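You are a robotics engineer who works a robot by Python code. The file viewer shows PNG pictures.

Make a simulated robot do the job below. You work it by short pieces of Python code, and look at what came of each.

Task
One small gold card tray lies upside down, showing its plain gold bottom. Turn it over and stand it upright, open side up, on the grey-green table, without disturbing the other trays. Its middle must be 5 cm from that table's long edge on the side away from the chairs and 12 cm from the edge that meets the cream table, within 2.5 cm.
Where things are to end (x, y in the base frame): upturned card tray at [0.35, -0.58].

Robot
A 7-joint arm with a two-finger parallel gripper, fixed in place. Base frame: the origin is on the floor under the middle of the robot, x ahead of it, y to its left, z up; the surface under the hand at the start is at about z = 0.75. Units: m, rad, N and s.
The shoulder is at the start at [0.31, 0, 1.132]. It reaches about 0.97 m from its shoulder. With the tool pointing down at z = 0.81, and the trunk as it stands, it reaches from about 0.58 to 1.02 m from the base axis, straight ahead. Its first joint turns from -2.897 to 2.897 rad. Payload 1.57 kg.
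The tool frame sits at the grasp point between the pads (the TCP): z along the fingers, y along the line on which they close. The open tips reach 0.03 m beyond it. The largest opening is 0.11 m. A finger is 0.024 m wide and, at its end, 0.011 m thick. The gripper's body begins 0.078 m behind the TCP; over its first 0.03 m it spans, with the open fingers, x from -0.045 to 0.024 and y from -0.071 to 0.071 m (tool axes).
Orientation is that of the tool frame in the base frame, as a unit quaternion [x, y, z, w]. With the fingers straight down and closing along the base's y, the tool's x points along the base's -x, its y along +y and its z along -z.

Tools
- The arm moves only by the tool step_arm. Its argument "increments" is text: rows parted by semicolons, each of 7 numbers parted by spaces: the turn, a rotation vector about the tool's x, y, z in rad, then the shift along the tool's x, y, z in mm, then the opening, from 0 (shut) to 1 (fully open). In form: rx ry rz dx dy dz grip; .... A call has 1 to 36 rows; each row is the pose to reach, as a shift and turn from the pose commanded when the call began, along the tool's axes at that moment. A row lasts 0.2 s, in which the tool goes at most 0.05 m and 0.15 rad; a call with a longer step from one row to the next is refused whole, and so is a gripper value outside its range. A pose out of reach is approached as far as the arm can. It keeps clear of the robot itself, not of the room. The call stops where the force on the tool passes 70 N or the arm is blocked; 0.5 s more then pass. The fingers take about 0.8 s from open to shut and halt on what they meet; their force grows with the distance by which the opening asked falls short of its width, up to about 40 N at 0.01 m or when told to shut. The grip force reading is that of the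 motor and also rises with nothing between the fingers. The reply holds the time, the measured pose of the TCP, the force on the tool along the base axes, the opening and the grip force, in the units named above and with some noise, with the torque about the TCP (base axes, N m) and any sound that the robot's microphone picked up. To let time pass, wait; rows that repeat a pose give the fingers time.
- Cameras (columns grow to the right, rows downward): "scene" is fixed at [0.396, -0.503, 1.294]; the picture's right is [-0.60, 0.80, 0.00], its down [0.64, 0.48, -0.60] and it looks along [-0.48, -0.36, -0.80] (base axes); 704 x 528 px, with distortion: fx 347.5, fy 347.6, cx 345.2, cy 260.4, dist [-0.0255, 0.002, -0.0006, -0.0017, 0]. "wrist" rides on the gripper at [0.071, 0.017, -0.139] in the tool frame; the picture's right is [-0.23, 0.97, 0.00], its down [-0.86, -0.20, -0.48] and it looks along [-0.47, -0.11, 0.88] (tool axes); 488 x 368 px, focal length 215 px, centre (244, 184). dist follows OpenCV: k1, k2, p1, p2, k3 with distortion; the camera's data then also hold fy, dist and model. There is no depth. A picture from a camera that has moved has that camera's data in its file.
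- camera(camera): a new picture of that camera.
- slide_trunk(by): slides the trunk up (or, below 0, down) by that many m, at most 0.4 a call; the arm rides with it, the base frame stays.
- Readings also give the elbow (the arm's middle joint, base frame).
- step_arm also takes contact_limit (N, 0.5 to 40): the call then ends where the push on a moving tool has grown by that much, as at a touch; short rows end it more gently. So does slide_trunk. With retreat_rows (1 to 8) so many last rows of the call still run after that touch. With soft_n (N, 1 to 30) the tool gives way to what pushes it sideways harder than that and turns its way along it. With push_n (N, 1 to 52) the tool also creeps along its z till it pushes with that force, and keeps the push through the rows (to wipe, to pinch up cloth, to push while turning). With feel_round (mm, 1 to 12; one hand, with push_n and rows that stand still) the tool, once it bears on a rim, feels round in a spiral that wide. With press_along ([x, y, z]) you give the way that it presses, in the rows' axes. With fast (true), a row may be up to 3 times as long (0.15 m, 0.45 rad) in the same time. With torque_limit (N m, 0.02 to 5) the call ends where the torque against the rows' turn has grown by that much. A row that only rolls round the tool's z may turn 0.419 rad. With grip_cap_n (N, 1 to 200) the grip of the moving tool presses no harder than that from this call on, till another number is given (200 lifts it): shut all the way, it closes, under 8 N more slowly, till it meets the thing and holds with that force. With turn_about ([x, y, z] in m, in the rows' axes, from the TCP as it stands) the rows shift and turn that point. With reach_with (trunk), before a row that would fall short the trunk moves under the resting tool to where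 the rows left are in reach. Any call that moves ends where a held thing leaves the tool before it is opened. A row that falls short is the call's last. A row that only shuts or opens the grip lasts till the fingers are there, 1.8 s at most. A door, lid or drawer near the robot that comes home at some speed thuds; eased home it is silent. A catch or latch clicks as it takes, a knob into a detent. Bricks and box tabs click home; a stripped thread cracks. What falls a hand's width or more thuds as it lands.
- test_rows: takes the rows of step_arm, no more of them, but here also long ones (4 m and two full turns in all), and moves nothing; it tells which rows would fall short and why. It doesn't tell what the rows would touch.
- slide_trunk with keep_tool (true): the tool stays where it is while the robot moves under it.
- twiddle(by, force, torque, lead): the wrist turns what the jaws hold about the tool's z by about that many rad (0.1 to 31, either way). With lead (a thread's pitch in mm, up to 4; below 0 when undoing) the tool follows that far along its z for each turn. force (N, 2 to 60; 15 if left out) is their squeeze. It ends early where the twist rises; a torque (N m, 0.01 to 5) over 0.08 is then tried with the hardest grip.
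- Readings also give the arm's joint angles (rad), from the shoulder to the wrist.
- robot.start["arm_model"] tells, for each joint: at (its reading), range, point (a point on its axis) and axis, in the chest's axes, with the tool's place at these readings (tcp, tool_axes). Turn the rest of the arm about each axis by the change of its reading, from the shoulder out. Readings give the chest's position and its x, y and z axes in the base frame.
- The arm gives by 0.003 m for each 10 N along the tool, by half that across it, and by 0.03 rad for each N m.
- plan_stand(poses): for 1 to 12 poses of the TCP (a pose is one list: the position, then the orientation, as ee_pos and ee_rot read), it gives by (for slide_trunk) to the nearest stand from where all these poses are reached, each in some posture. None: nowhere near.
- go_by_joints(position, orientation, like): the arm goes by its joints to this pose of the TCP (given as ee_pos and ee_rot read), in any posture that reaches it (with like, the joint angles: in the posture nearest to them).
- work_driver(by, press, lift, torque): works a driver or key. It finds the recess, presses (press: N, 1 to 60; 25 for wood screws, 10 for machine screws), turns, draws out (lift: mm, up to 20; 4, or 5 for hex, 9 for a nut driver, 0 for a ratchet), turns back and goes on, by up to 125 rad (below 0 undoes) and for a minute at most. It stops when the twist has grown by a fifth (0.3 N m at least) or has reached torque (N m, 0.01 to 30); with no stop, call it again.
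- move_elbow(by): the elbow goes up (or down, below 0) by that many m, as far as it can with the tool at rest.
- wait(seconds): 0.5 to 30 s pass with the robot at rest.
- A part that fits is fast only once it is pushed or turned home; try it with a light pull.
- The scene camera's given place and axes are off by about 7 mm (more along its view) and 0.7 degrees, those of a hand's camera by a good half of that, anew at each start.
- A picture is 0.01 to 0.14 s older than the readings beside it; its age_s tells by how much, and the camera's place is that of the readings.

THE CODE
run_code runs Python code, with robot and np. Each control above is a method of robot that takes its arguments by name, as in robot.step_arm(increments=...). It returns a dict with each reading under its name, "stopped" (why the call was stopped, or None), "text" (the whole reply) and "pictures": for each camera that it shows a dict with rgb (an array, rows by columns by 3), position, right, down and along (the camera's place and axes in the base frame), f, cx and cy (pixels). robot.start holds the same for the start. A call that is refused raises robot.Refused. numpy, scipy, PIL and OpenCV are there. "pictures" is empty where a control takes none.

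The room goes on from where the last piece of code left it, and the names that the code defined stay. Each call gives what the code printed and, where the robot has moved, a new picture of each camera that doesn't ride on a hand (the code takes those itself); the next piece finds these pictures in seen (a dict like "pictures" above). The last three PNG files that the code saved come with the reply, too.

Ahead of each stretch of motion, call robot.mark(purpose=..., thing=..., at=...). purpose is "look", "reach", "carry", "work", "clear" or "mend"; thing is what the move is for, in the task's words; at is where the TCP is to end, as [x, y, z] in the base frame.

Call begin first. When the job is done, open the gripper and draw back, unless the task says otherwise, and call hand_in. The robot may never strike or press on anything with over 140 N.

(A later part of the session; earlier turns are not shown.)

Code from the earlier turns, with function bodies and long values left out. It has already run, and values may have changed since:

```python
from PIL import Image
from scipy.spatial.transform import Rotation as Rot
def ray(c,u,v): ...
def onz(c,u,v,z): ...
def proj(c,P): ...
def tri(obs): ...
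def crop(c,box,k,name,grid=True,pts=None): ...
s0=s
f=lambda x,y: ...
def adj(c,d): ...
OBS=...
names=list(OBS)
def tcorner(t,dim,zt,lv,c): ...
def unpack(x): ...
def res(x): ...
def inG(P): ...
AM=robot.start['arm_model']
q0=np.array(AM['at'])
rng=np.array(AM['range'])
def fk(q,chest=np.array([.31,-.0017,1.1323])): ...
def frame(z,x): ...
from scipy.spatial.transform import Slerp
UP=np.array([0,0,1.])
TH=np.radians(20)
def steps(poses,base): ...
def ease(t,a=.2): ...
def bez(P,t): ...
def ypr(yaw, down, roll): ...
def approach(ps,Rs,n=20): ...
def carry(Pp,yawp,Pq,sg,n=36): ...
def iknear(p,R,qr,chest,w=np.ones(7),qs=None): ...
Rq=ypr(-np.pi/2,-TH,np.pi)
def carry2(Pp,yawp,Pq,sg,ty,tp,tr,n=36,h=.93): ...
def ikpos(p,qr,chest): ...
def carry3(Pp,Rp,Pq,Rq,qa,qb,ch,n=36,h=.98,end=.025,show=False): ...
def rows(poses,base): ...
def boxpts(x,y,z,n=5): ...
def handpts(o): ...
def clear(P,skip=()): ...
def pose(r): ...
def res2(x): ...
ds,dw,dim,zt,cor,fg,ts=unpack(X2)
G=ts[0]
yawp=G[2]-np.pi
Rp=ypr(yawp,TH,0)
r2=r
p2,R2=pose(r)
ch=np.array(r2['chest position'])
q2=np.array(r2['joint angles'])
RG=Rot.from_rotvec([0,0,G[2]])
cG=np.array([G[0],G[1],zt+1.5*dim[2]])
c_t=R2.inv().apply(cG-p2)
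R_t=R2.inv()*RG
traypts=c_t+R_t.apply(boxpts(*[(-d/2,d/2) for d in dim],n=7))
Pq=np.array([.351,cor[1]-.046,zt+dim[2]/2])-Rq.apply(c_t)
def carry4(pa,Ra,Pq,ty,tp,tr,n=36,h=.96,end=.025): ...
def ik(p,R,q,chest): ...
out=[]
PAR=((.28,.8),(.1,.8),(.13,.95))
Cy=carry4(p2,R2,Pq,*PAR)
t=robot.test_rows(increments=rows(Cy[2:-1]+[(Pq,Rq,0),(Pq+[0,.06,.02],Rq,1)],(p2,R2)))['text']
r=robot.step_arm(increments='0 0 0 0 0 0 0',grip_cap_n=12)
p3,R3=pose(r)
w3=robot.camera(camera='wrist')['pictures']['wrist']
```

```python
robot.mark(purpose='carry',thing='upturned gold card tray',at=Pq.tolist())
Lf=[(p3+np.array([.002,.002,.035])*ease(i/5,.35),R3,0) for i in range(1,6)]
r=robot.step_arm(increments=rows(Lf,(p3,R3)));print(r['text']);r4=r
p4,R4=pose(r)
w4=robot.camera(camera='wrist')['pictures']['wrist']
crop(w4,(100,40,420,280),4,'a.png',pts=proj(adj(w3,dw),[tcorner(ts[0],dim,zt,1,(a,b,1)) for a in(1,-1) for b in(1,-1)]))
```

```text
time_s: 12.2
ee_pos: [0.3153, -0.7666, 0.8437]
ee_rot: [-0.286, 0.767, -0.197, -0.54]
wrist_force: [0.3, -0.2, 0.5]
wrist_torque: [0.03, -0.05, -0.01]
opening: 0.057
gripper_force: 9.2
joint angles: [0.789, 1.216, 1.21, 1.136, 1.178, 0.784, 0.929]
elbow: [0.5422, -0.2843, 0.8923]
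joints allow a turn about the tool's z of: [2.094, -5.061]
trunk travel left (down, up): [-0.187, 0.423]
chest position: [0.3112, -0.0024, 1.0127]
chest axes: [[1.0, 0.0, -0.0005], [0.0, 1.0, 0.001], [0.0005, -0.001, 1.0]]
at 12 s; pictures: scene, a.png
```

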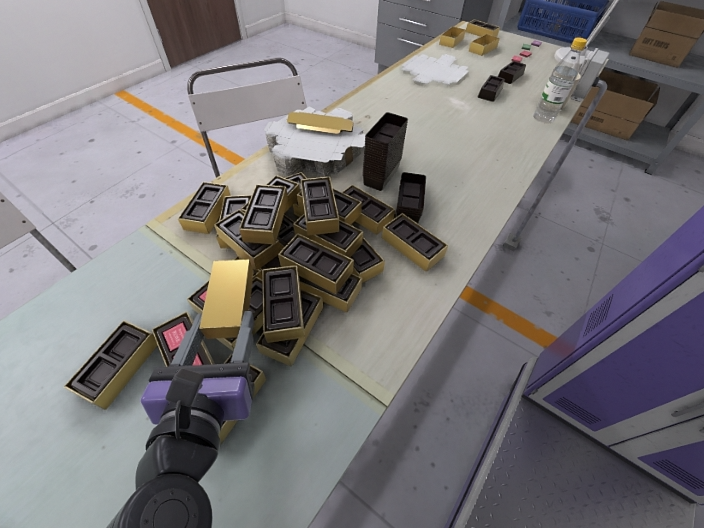

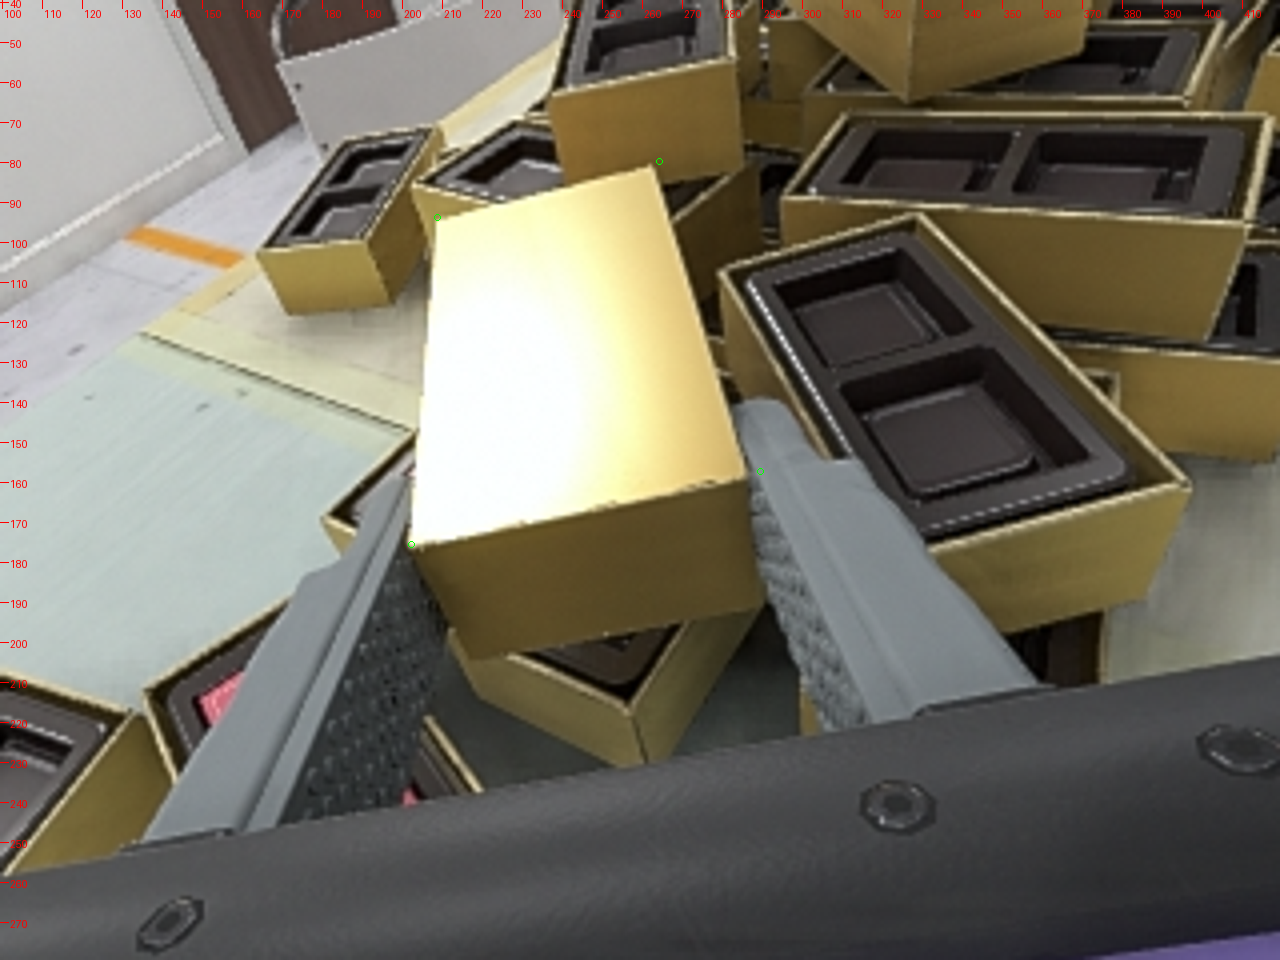

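```python
q4=np.array(r4['joint angles'])
c_t=R3.inv().apply(cG-p3);c_t[1]=0;R_t=Rp.inv()*RG
traypts=c_t+R_t.apply(boxpts(*[(-d/2,d/2) for d in dim],n=7))
Pq=np.array([.351,cor[1]-.046,zt+dim[2]/2])-Rq.apply(c_t)
def carry5(pa,Ra,Pq,ty,tp,tr,n=34,h=.96,end=.025):
    o=[];dR=(Rp.inv()*Ra).as_rotvec()
    for i in range(1,n+1):
        s_=i/n;t=ease(s_,.15);E=lambda w:ease((s_-w[0])/(w[1]-w[0]),.15)
        o.append((bez([pa,pa+[.008,.02,.09],[.36,-.63,h],Pq+[0,0,.13],Pq+UP*end],t),ypr(yawp+(-np.pi/2-yawp)*E(ty),TH*(1-2*E(tp)),-np.pi*E(tr))*Rot.from_rotvec(dR*(1-t)),0))
    return o
for ty in [(.15,.75),(.2,.78),(.25,.8)]:
  for tp in [(.02,.72),(.02,.78),(.02,.84)]:
        Cy=carry5(p4,R4,Pq,ty,tp,(.05,.95));q=q4.copy();Q=[q]
        for p,R,g in Cy+[(Pq,Rq,0),(Pq+[0,.03,0],Rq,0),(Pq+[0,.07,0.01],Rq,0)]: q=ik(p,R,q,ch);Q.append(q)
        Q=np.array(Q);m=np.minimum(Q-rng[:,0],rng[:,1]-Q).min(0)
        c=min(clear(p+R.apply(np.vstack([handpts(.058),traypts])),('G',))[1] for p,R,g in Cy[3:30])
        print(round(np.linalg.norm(np.diff(Q,axis=0),axis=1).sum(),2),ty,tp,np.round(m[[2,3,4,6]],2),np.round(Q[-3],2),np.round(fk(Q[-3],ch)[2][3],2),c,round(abs(np.diff(Q,axis=0)).max(),2),round(steps(Cy,(p4,R4))[1],3),robot.test_rows(increments=rows(Cy+[(Pq,Rq,0)],(p4,R4)))['text'][:100])
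print(rows(Cy,(p4,R4)).split(';')[-1])
```

```text
5.36 (0.15, 0.75) (0.02, 0.72) [0.12 0.35 1.22 1.  ] [-0.19  0.64  2.22  2.04  1.61 -0.65 -1.99] [0.52 0.01 0.69] 0.0295 0.23 0.141 every row is in reach
5.46 (0.15, 0.75) (0.02, 0.78) [0.13 0.34 1.27 1.01] [-0.1   0.72  2.22  2.04  1.55 -0.76 -1.99] [ 0.55 -0.01  0.71] 0.0293 0.26 0.141 every row is in reach
5.59 (0.15, 0.75) (0.02, 0.84) [0.13 0.31 1.29 1.01] [-0.04  0.77  2.22  2.04  1.52 -0.83 -1.99] [ 0.56 -0.02  0.72] 0.0292 0.29 0.141 every row is in reach
5.38 (0.2, 0.78) (0.02, 0.72) [0.08 0.35 1.12 0.97] [-0.39  0.5   2.26  2.04  1.75 -0.45 -2.03] [0.47 0.03 0.67] 0.0295 0.18 0.139 every row is in reach
5.34 (0.2, 0.78) (0.02, 0.78) [0.11 0.35 1.2  1.  ] [-0.24  0.61  2.22  2.04  1.64 -0.6  -2.  ] [0.51 0.02 0.69] 0.0293 0.2 0.139 every row is in reach
5.41 (0.2, 0.78) (0.02, 0.84) [0.13 0.32 1.25 1.01] [-0.14  0.68  2.21  2.04  1.58 -0.7  -1.99] [ 0.54 -0.    0.7 ] 0.0292 0.22 0.14 every row is in reach
5.78 (0.25, 0.8) (0.02, 0.72) [0.   0.35 0.92 0.85] [-0.62  0.39  2.35  2.04  1.94 -0.3  -2.15] [0.42 0.05 0.65] 0.0295 0.22 0.138 every row is in reach
5.42 (0.25, 0.8) (0.02, 0.78) [0.08 0.35 1.1  0.96] [-0.41  0.49  2.26  2.04  1.76 -0.44 -2.04] [0.47 0.04 0.67] 0.0293 0.17 0.139 every row is in reach
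5.37 (0.25, 0.8) (0.02, 0.84) [0.11 0.32 1.19 0.99] [-0.27  0.58  2.23  2.04  1.66 -0.56 -2.  ] [0.5  0.02 0.68] 0.0292 0.19 0.139 every row is in reach
 -0.9746 1.3090 -2.6760 -123.7468 168.7186 -159.6257 0.0000
at 12 s; pictures: scene
```

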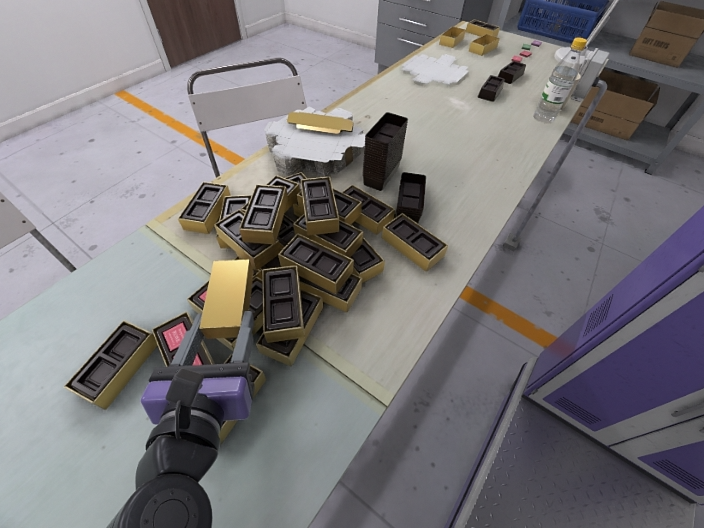

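```python
Cy=carry5(p4,R4,Pq,(.2,.78),(.02,.78),(.05,.95))
robot.mark(purpose='carry',thing='upturned gold card tray',at=Pq.tolist())
r=robot.step_arm(increments=rows(Cy,(p4,R4)));print(r['text']);r5=r
p5,R5=pose(r);print(p5-Pq,(Rq.inv()*R5).as_rotvec())
w5=robot.camera(camera='wrist')['pictures']['wrist']
crop(w5,(0,0,488,368),3,'a.png',grid=False,pts=np.vstack([proj(adj(w3,dw),[tcorner(ts[0],dim,zt,1,(a,b,1)) for a in(1,-1) for b in(1,-1)]),proj(adj(w5,dw),[[x,cor[1],zt] for x in np.arange(.23,.48,.02)])]))
```

```text
time_s: 19.9
ee_pos: [0.3526, -0.512, 0.7824]
ee_rot: [-0.405, -0.402, 0.581, -0.581]
wrist_force: [0.8, 0.5, -1.0]
wrist_torque: [-0.01, -0.04, 0.01]
opening: 0.0568
gripper_force: 9.0
joint angles: [-0.274, 0.578, 2.187, 2.1, 1.559, -0.525, -1.894]
elbow: [0.5029, 0.0219, 0.6803]
joints allow a turn about the tool's z of: [4.887, -1.047]
trunk travel left (down, up): [-0.187, 0.423]
chest position: [0.3094, -0.0011, 1.0114]
chest axes: [[1.0, 0.0, -0.0004], [0.0, 1.0, 0.0002], [0.0004, -0.0002, 1.0]]
[0.0016 0.0011 0.0248] [ 0.0035 -0.0077  0.0024]
at 20 s; pictures: scene, a.png
```

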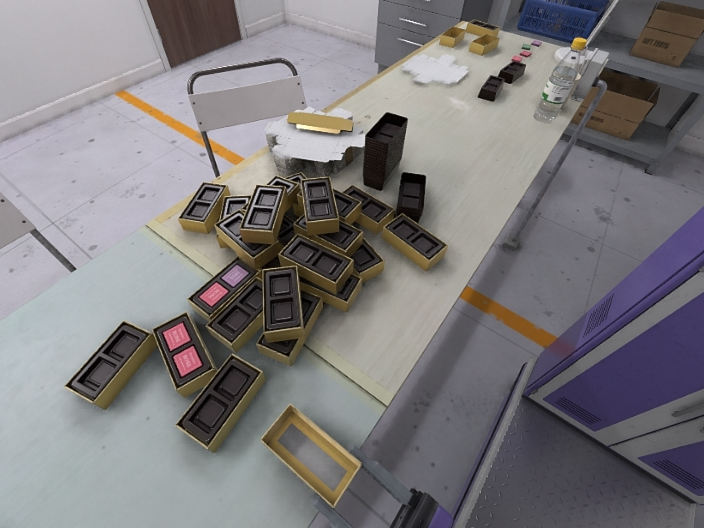

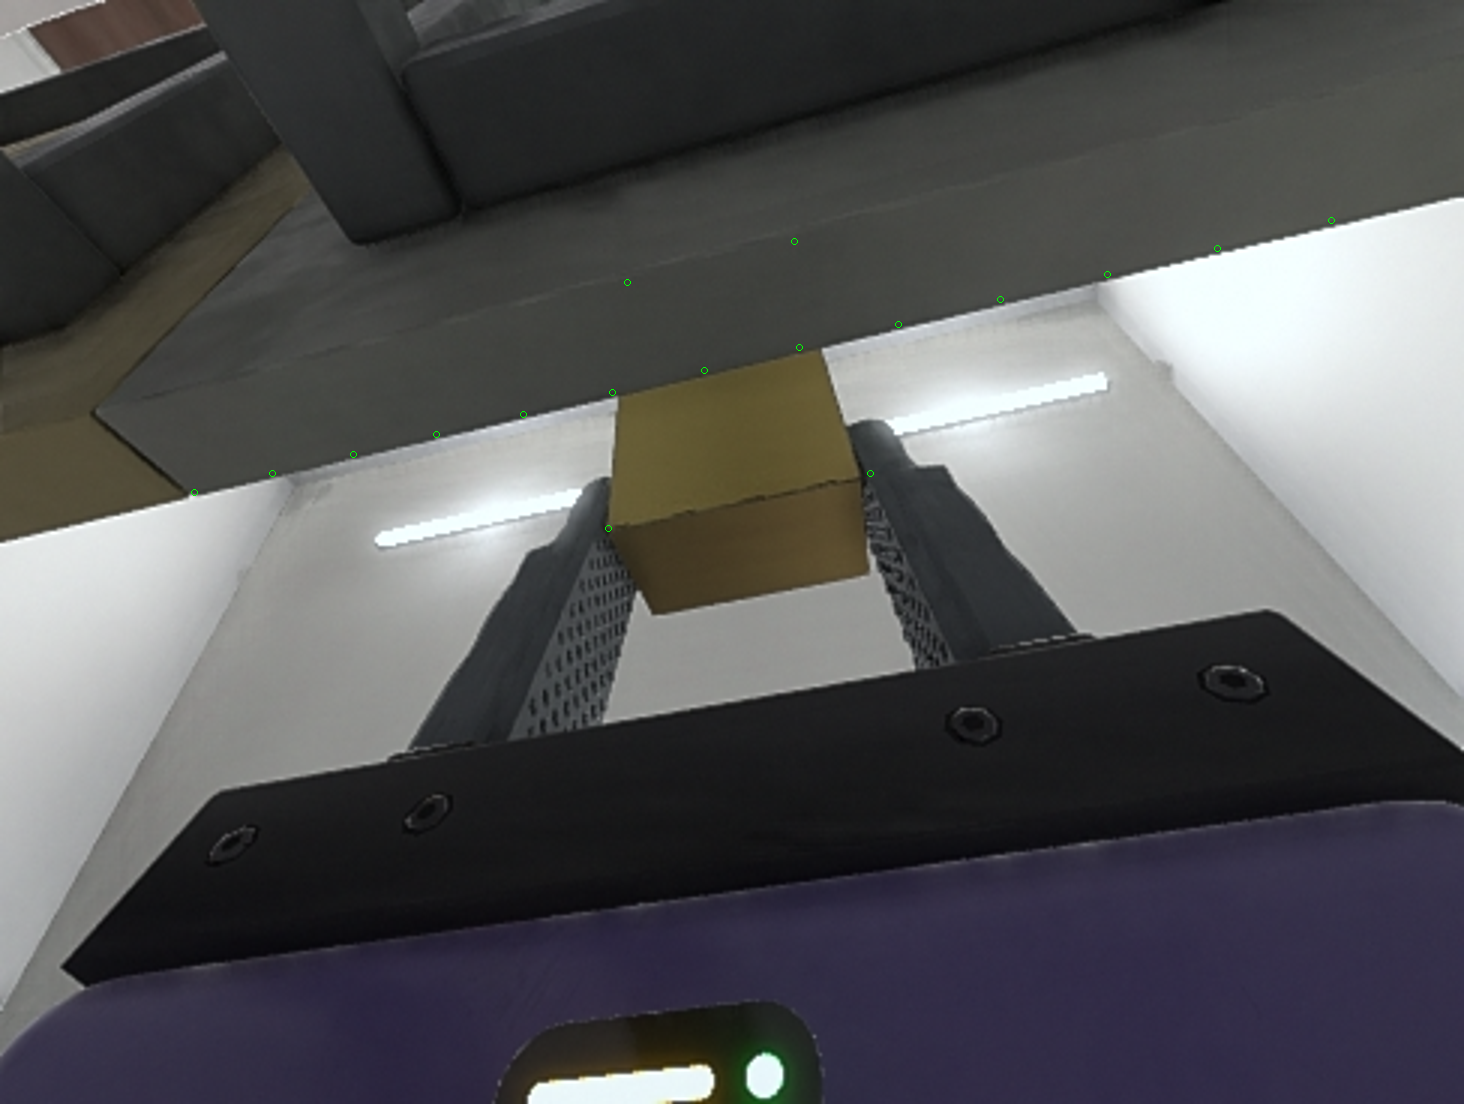

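```python
s5=seen['scene']
C8=p5+R5.apply(c_t+R_t.apply(boxpts(*[(-d/2,d/2) for d in dim],n=2)));print(C8)
crop(s5,(245,385,445,528),7,'a.png',pts=np.vstack([proj(adj(s5,ds),C8),proj(adj(s5,ds),[[x,cor[1],zt] for x in np.arange(cor[0],.48,.02)])]))
```

```text
[[ 0.3232 -0.6332  0.8091]
 [ 0.3233 -0.6334  0.7756]
 [ 0.3812 -0.6333  0.8093]
 [ 0.3813 -0.6336  0.7758]
 [ 0.3235 -0.5152  0.8082]
 [ 0.3236 -0.5155  0.7747]
 [ 0.3815 -0.5153  0.8084]
 [ 0.3816 -0.5156  0.7749]]
at 20 s; pictures: a.png
```

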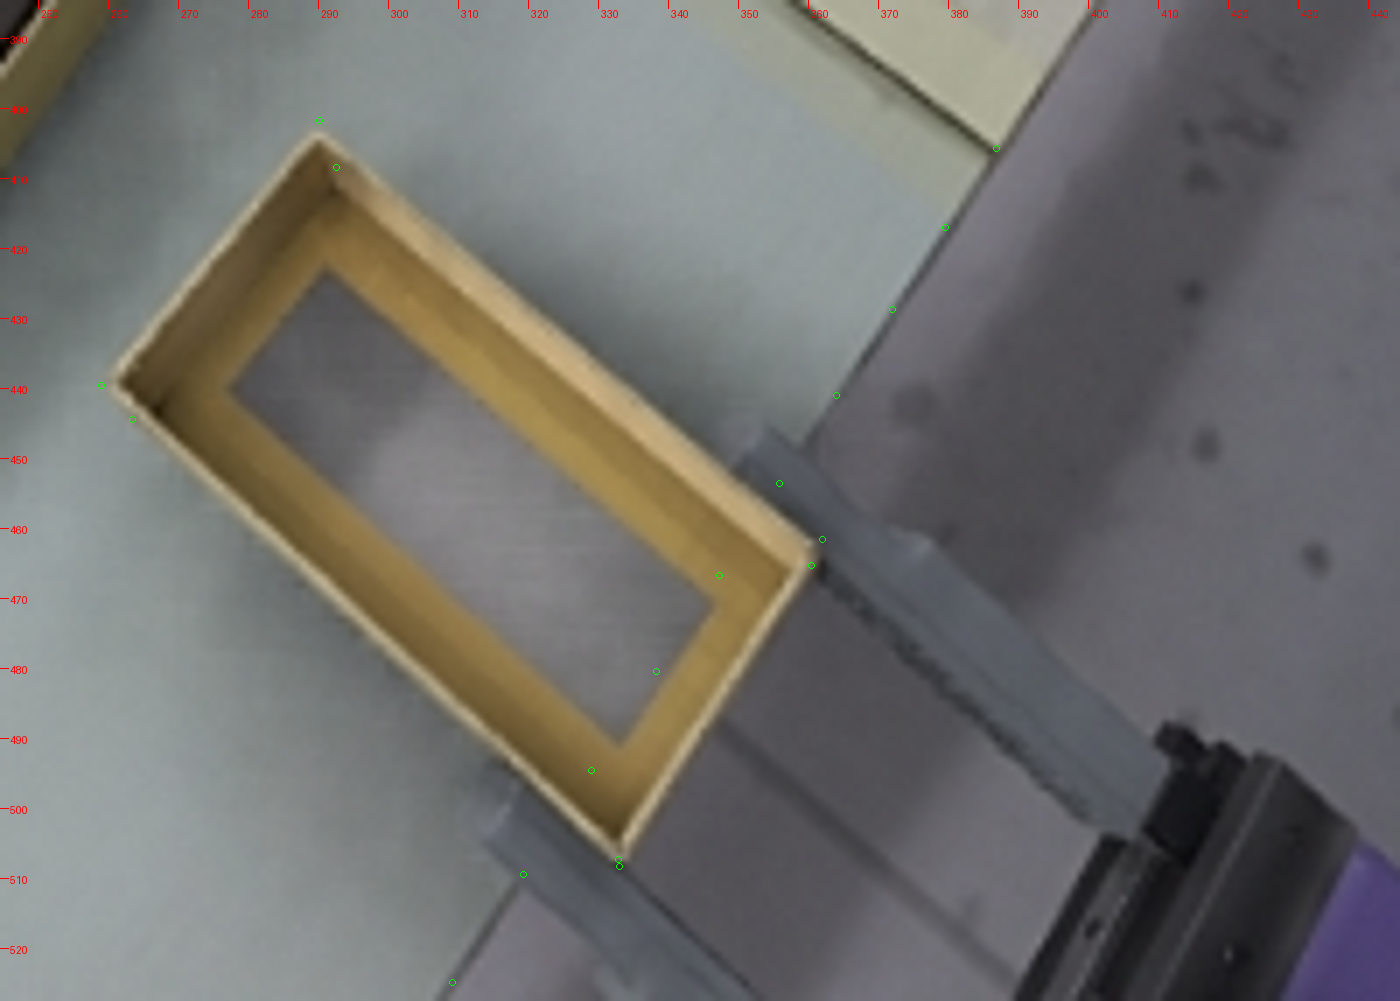

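```python
Pe=Pq+np.array([.0005,-.0005,-.001]);sl=Slerp([0,1],Rot.concatenate([R5,Rq]))
D=[]
for t in [.1,.28,.46,.62,.75,.85,.92,.965,1]:
    u=min(1,t/.75);D.append((np.r_[p5[:2]+(Pe-p5)[:2]*u,p5[2]+(Pe-p5)[2]*t],sl(u),0))
robot.mark(purpose='carry',thing='upturned gold card tray',at=Pe.tolist())
r=robot.step_arm(increments=rows(D,(p5,R5)),contact_limit=3);print(r['text']);r6=r
p6,R6=pose(r);print(p6-Pq,(Rq.inv()*R6).as_rotvec())
w6=robot.camera(camera='wrist')['pictures']['wrist']
crop(w6,(140,90,360,260),6,'a.png',pts=np.vstack([proj(adj(w3,dw),[tcorner(ts[0],dim,zt,1,(a,b,1)) for a in(1,) for b in(1,-1)]),proj(adj(w6,dw),[[x,cor[1],zt] for x in np.arange(.23,.48,.02)])]))
```

```text
time_s: 22.2
ee_pos: [0.35, -0.5152, 0.7597]
ee_rot: [-0.405, -0.406, 0.58, -0.579]
wrist_force: [0.0, -0.5, 1.0]
wrist_torque: [-0.01, -0.02, 0.02]
opening: 0.0571
gripper_force: 9.2
joint angles: [-0.255, 0.583, 2.208, 2.042, 1.639, -0.564, -1.984]
elbow: [0.5008, 0.0205, 0.6819]
joints allow a turn about the tool's z of: [5.585, -0.873]
trunk travel left (down, up): [-0.187, 0.423]
chest position: [0.3094, -0.001, 1.0114]
chest axes: [[1.0, 0.0, -0.0004], [0.0, 1.0, 0.0001], [0.0004, -0.0001, 1.0]]
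stopped in row 9: the force on the tool changed by as much as was asked; the commanded pose now lies on the row's line, as far along as the tool got
[-0.001  -0.0021  0.0021] [-0.0003 -0.0006 -0.002 ]
at 22 s; pictures: scene, a.png
```

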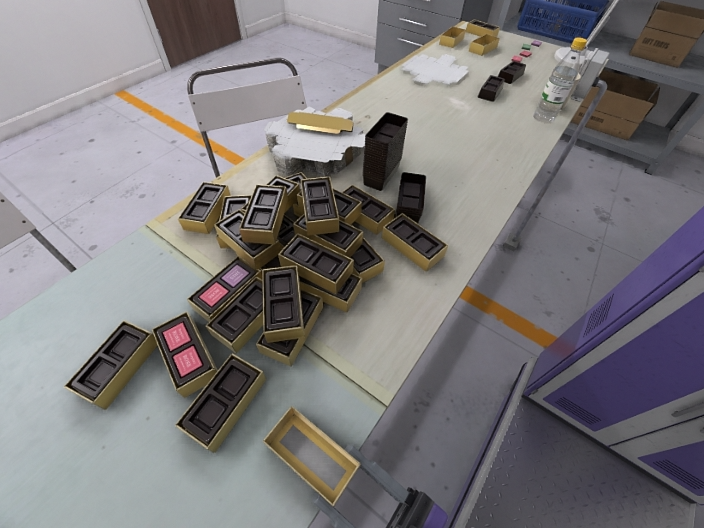

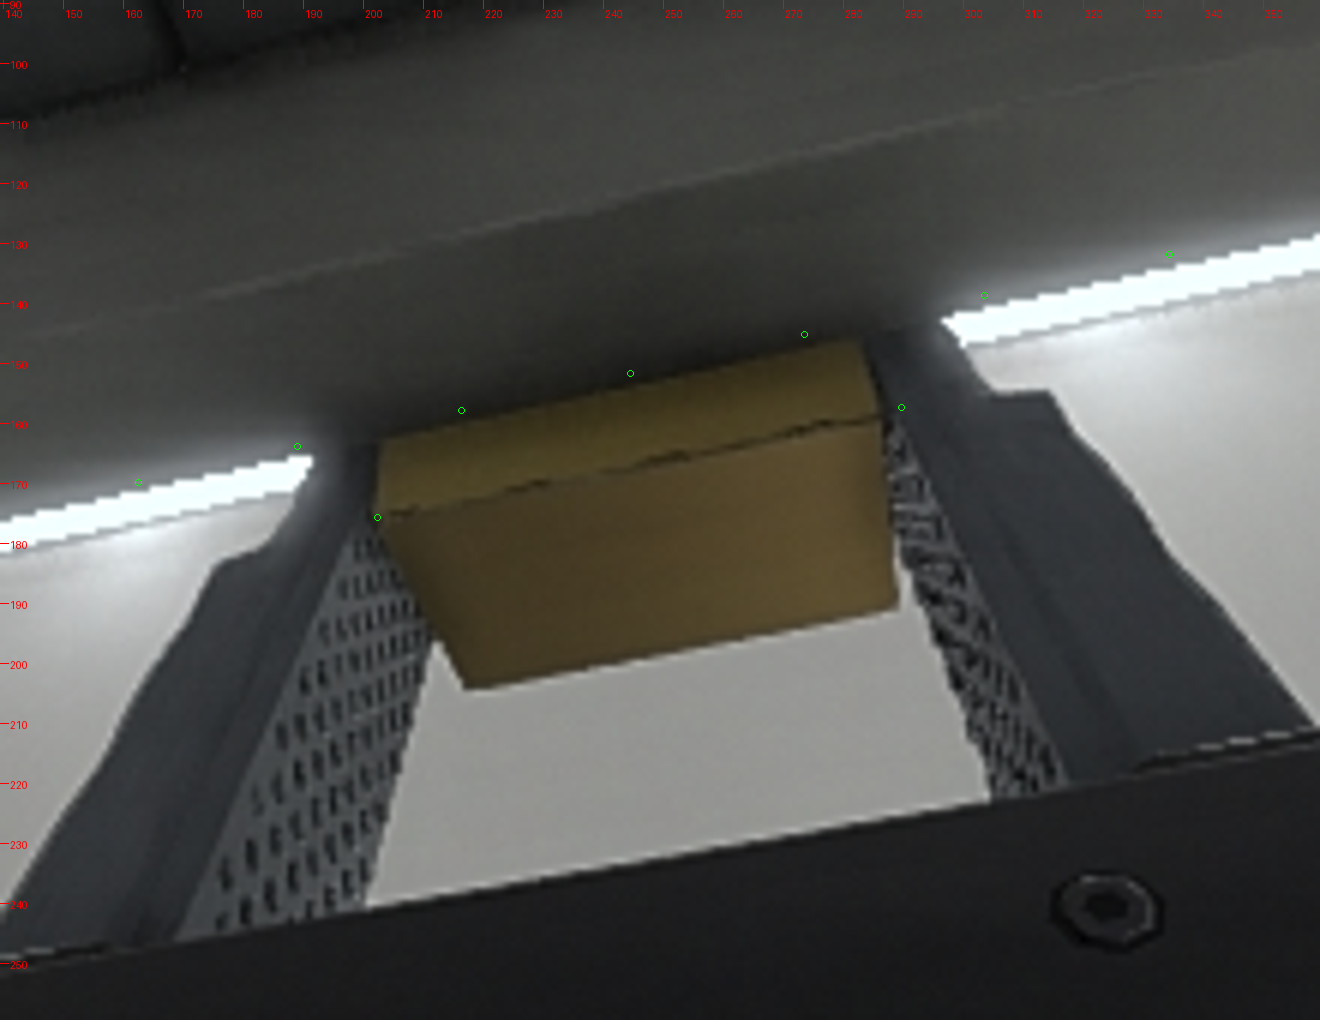

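```python
Pr=p6+np.array([0,.095,.015])
Bk=[(p6,R6,.75)]+[(p6+(Pr-p6)*ease(i/7,.3),R6,min(1,.75+.06*i)) for i in range(1,8)]
t=robot.test_rows(increments=rows(Bk,(p6,R6)))['text'];print(t);assert t.startswith('every')
robot.mark(purpose='clear',thing='upturned gold card tray',at=Pr.tolist())
r=robot.step_arm(increments=rows(Bk,(p6,R6)));print(r['text']);r7=r
w7=robot.camera(camera='wrist')['pictures']['wrist']
s7=robot.camera(camera='scene')['pictures']['scene']
crop(w7,(0,0,488,368),2,'b.png',grid=False)
crop(s7,(245,385,445,528),7,'a.png')
Image.fromarray(np.clip(abs(s7['rgb'].astype(int)-s0['rgb'].astype(int))*3,0,255).astype('uint8')).resize((1056,792)).save('c.png')
```

```text
every row is in reach
time_s: 24.5
ee_pos: [0.3515, -0.4191, 0.7743]
ee_rot: [-0.405, -0.407, 0.58, -0.578]
wrist_force: [-1.0, 0.4, -0.2]
wrist_torque: [-0.03, 0.01, 0.01]
opening: 0.1091
gripper_force: 0.0
joint angles: [-0.445, 0.787, 2.512, 2.274, 1.653, -0.724, -1.96]
elbow: [0.5439, 0.0889, 0.7242]
joints allow a turn about the tool's z of: [4.887, -1.047]
trunk travel left (down, up): [-0.187, 0.423]
chest position: [0.3094, -0.0009, 1.0114]
chest axes: [[1.0, 0.0, -0.0004], [0.0, 1.0, 0.0], [0.0004, 0.0, 1.0]]
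at 24 s; pictures: scene, b.png, a.png, c.png
```

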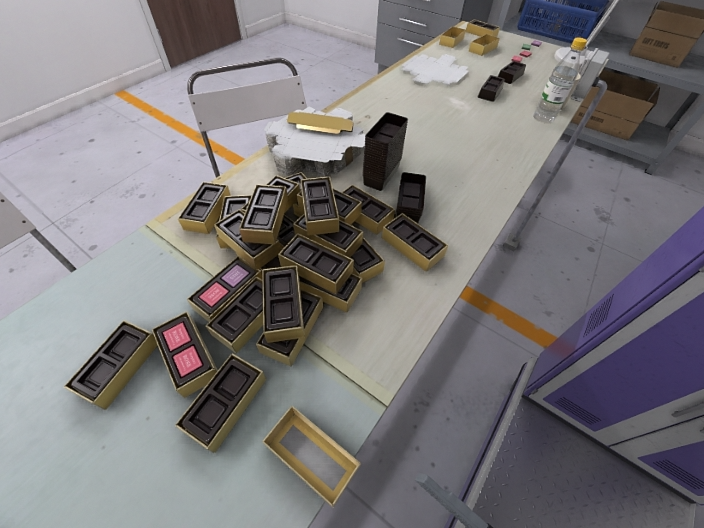

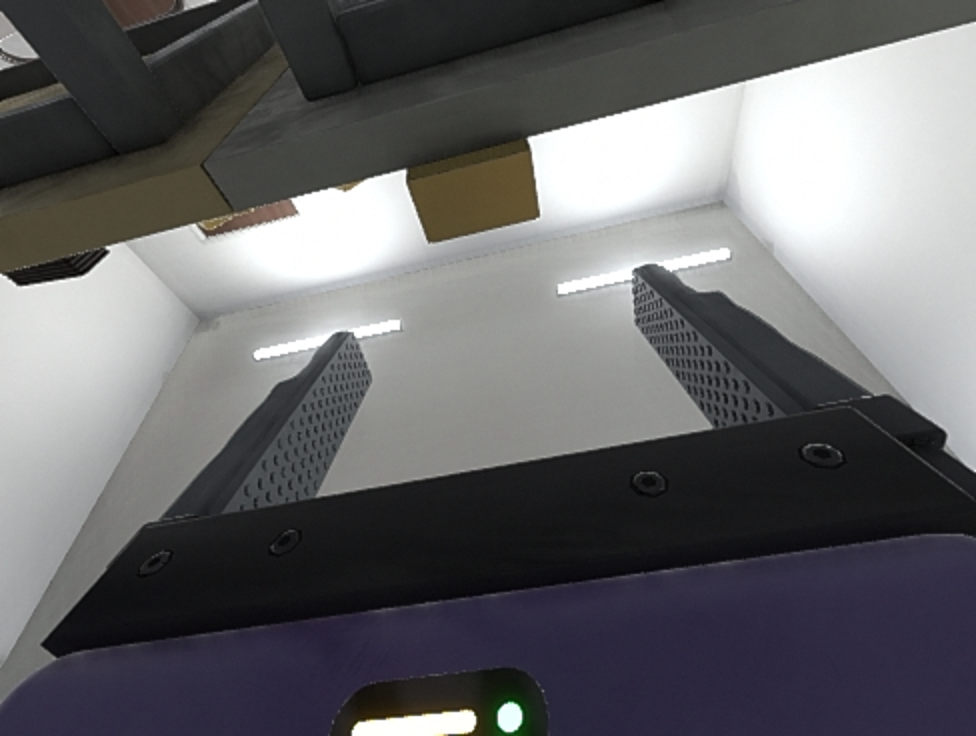

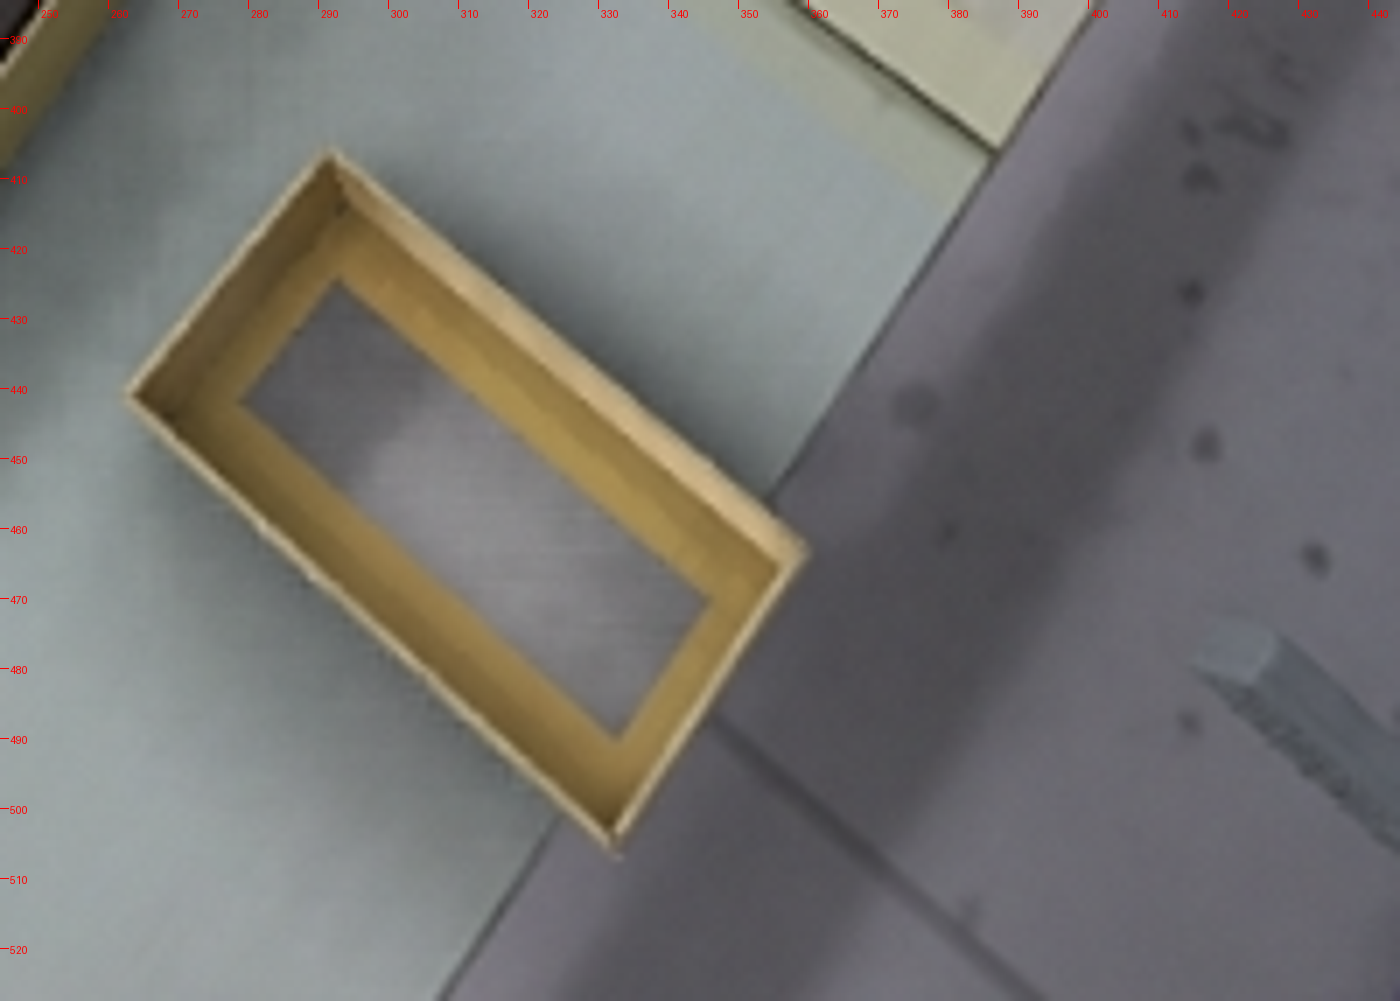

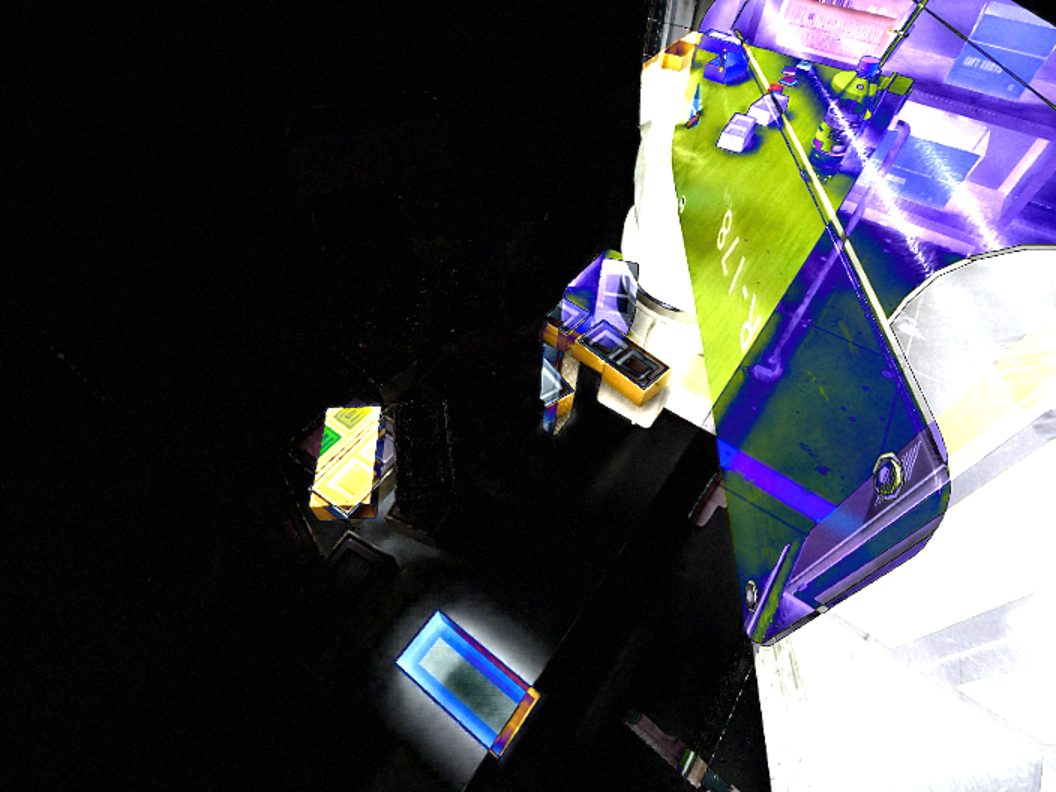

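```python
P=np.array([onz(adj(s7,ds),*uv,zt+dim[2]) for uv in [(262,440.5),(291.7,405.3),(360.3,463),(332.3,506.5)]]);c=P.mean(0)
print(P,c,'from long edge',cor[1]-c[1],'from cream table',c[0]-cor[0],'overhang',P[:,1].max()-cor[1])
```

```text
[[ 0.3792 -0.6364  0.7835]
 [ 0.322  -0.6351  0.7835]
 [ 0.3228 -0.5168  0.7835]
 [ 0.3809 -0.5171  0.7835]] [ 0.3512 -0.5764  0.7835] from long edge 0.04678047407605035 from cream table 0.11854463550303015 overhang 0.012757611492324128
at 24 s; pictures: none, as the robot has not moved
```

Request:
hand_in()

```text
Handed in.
```

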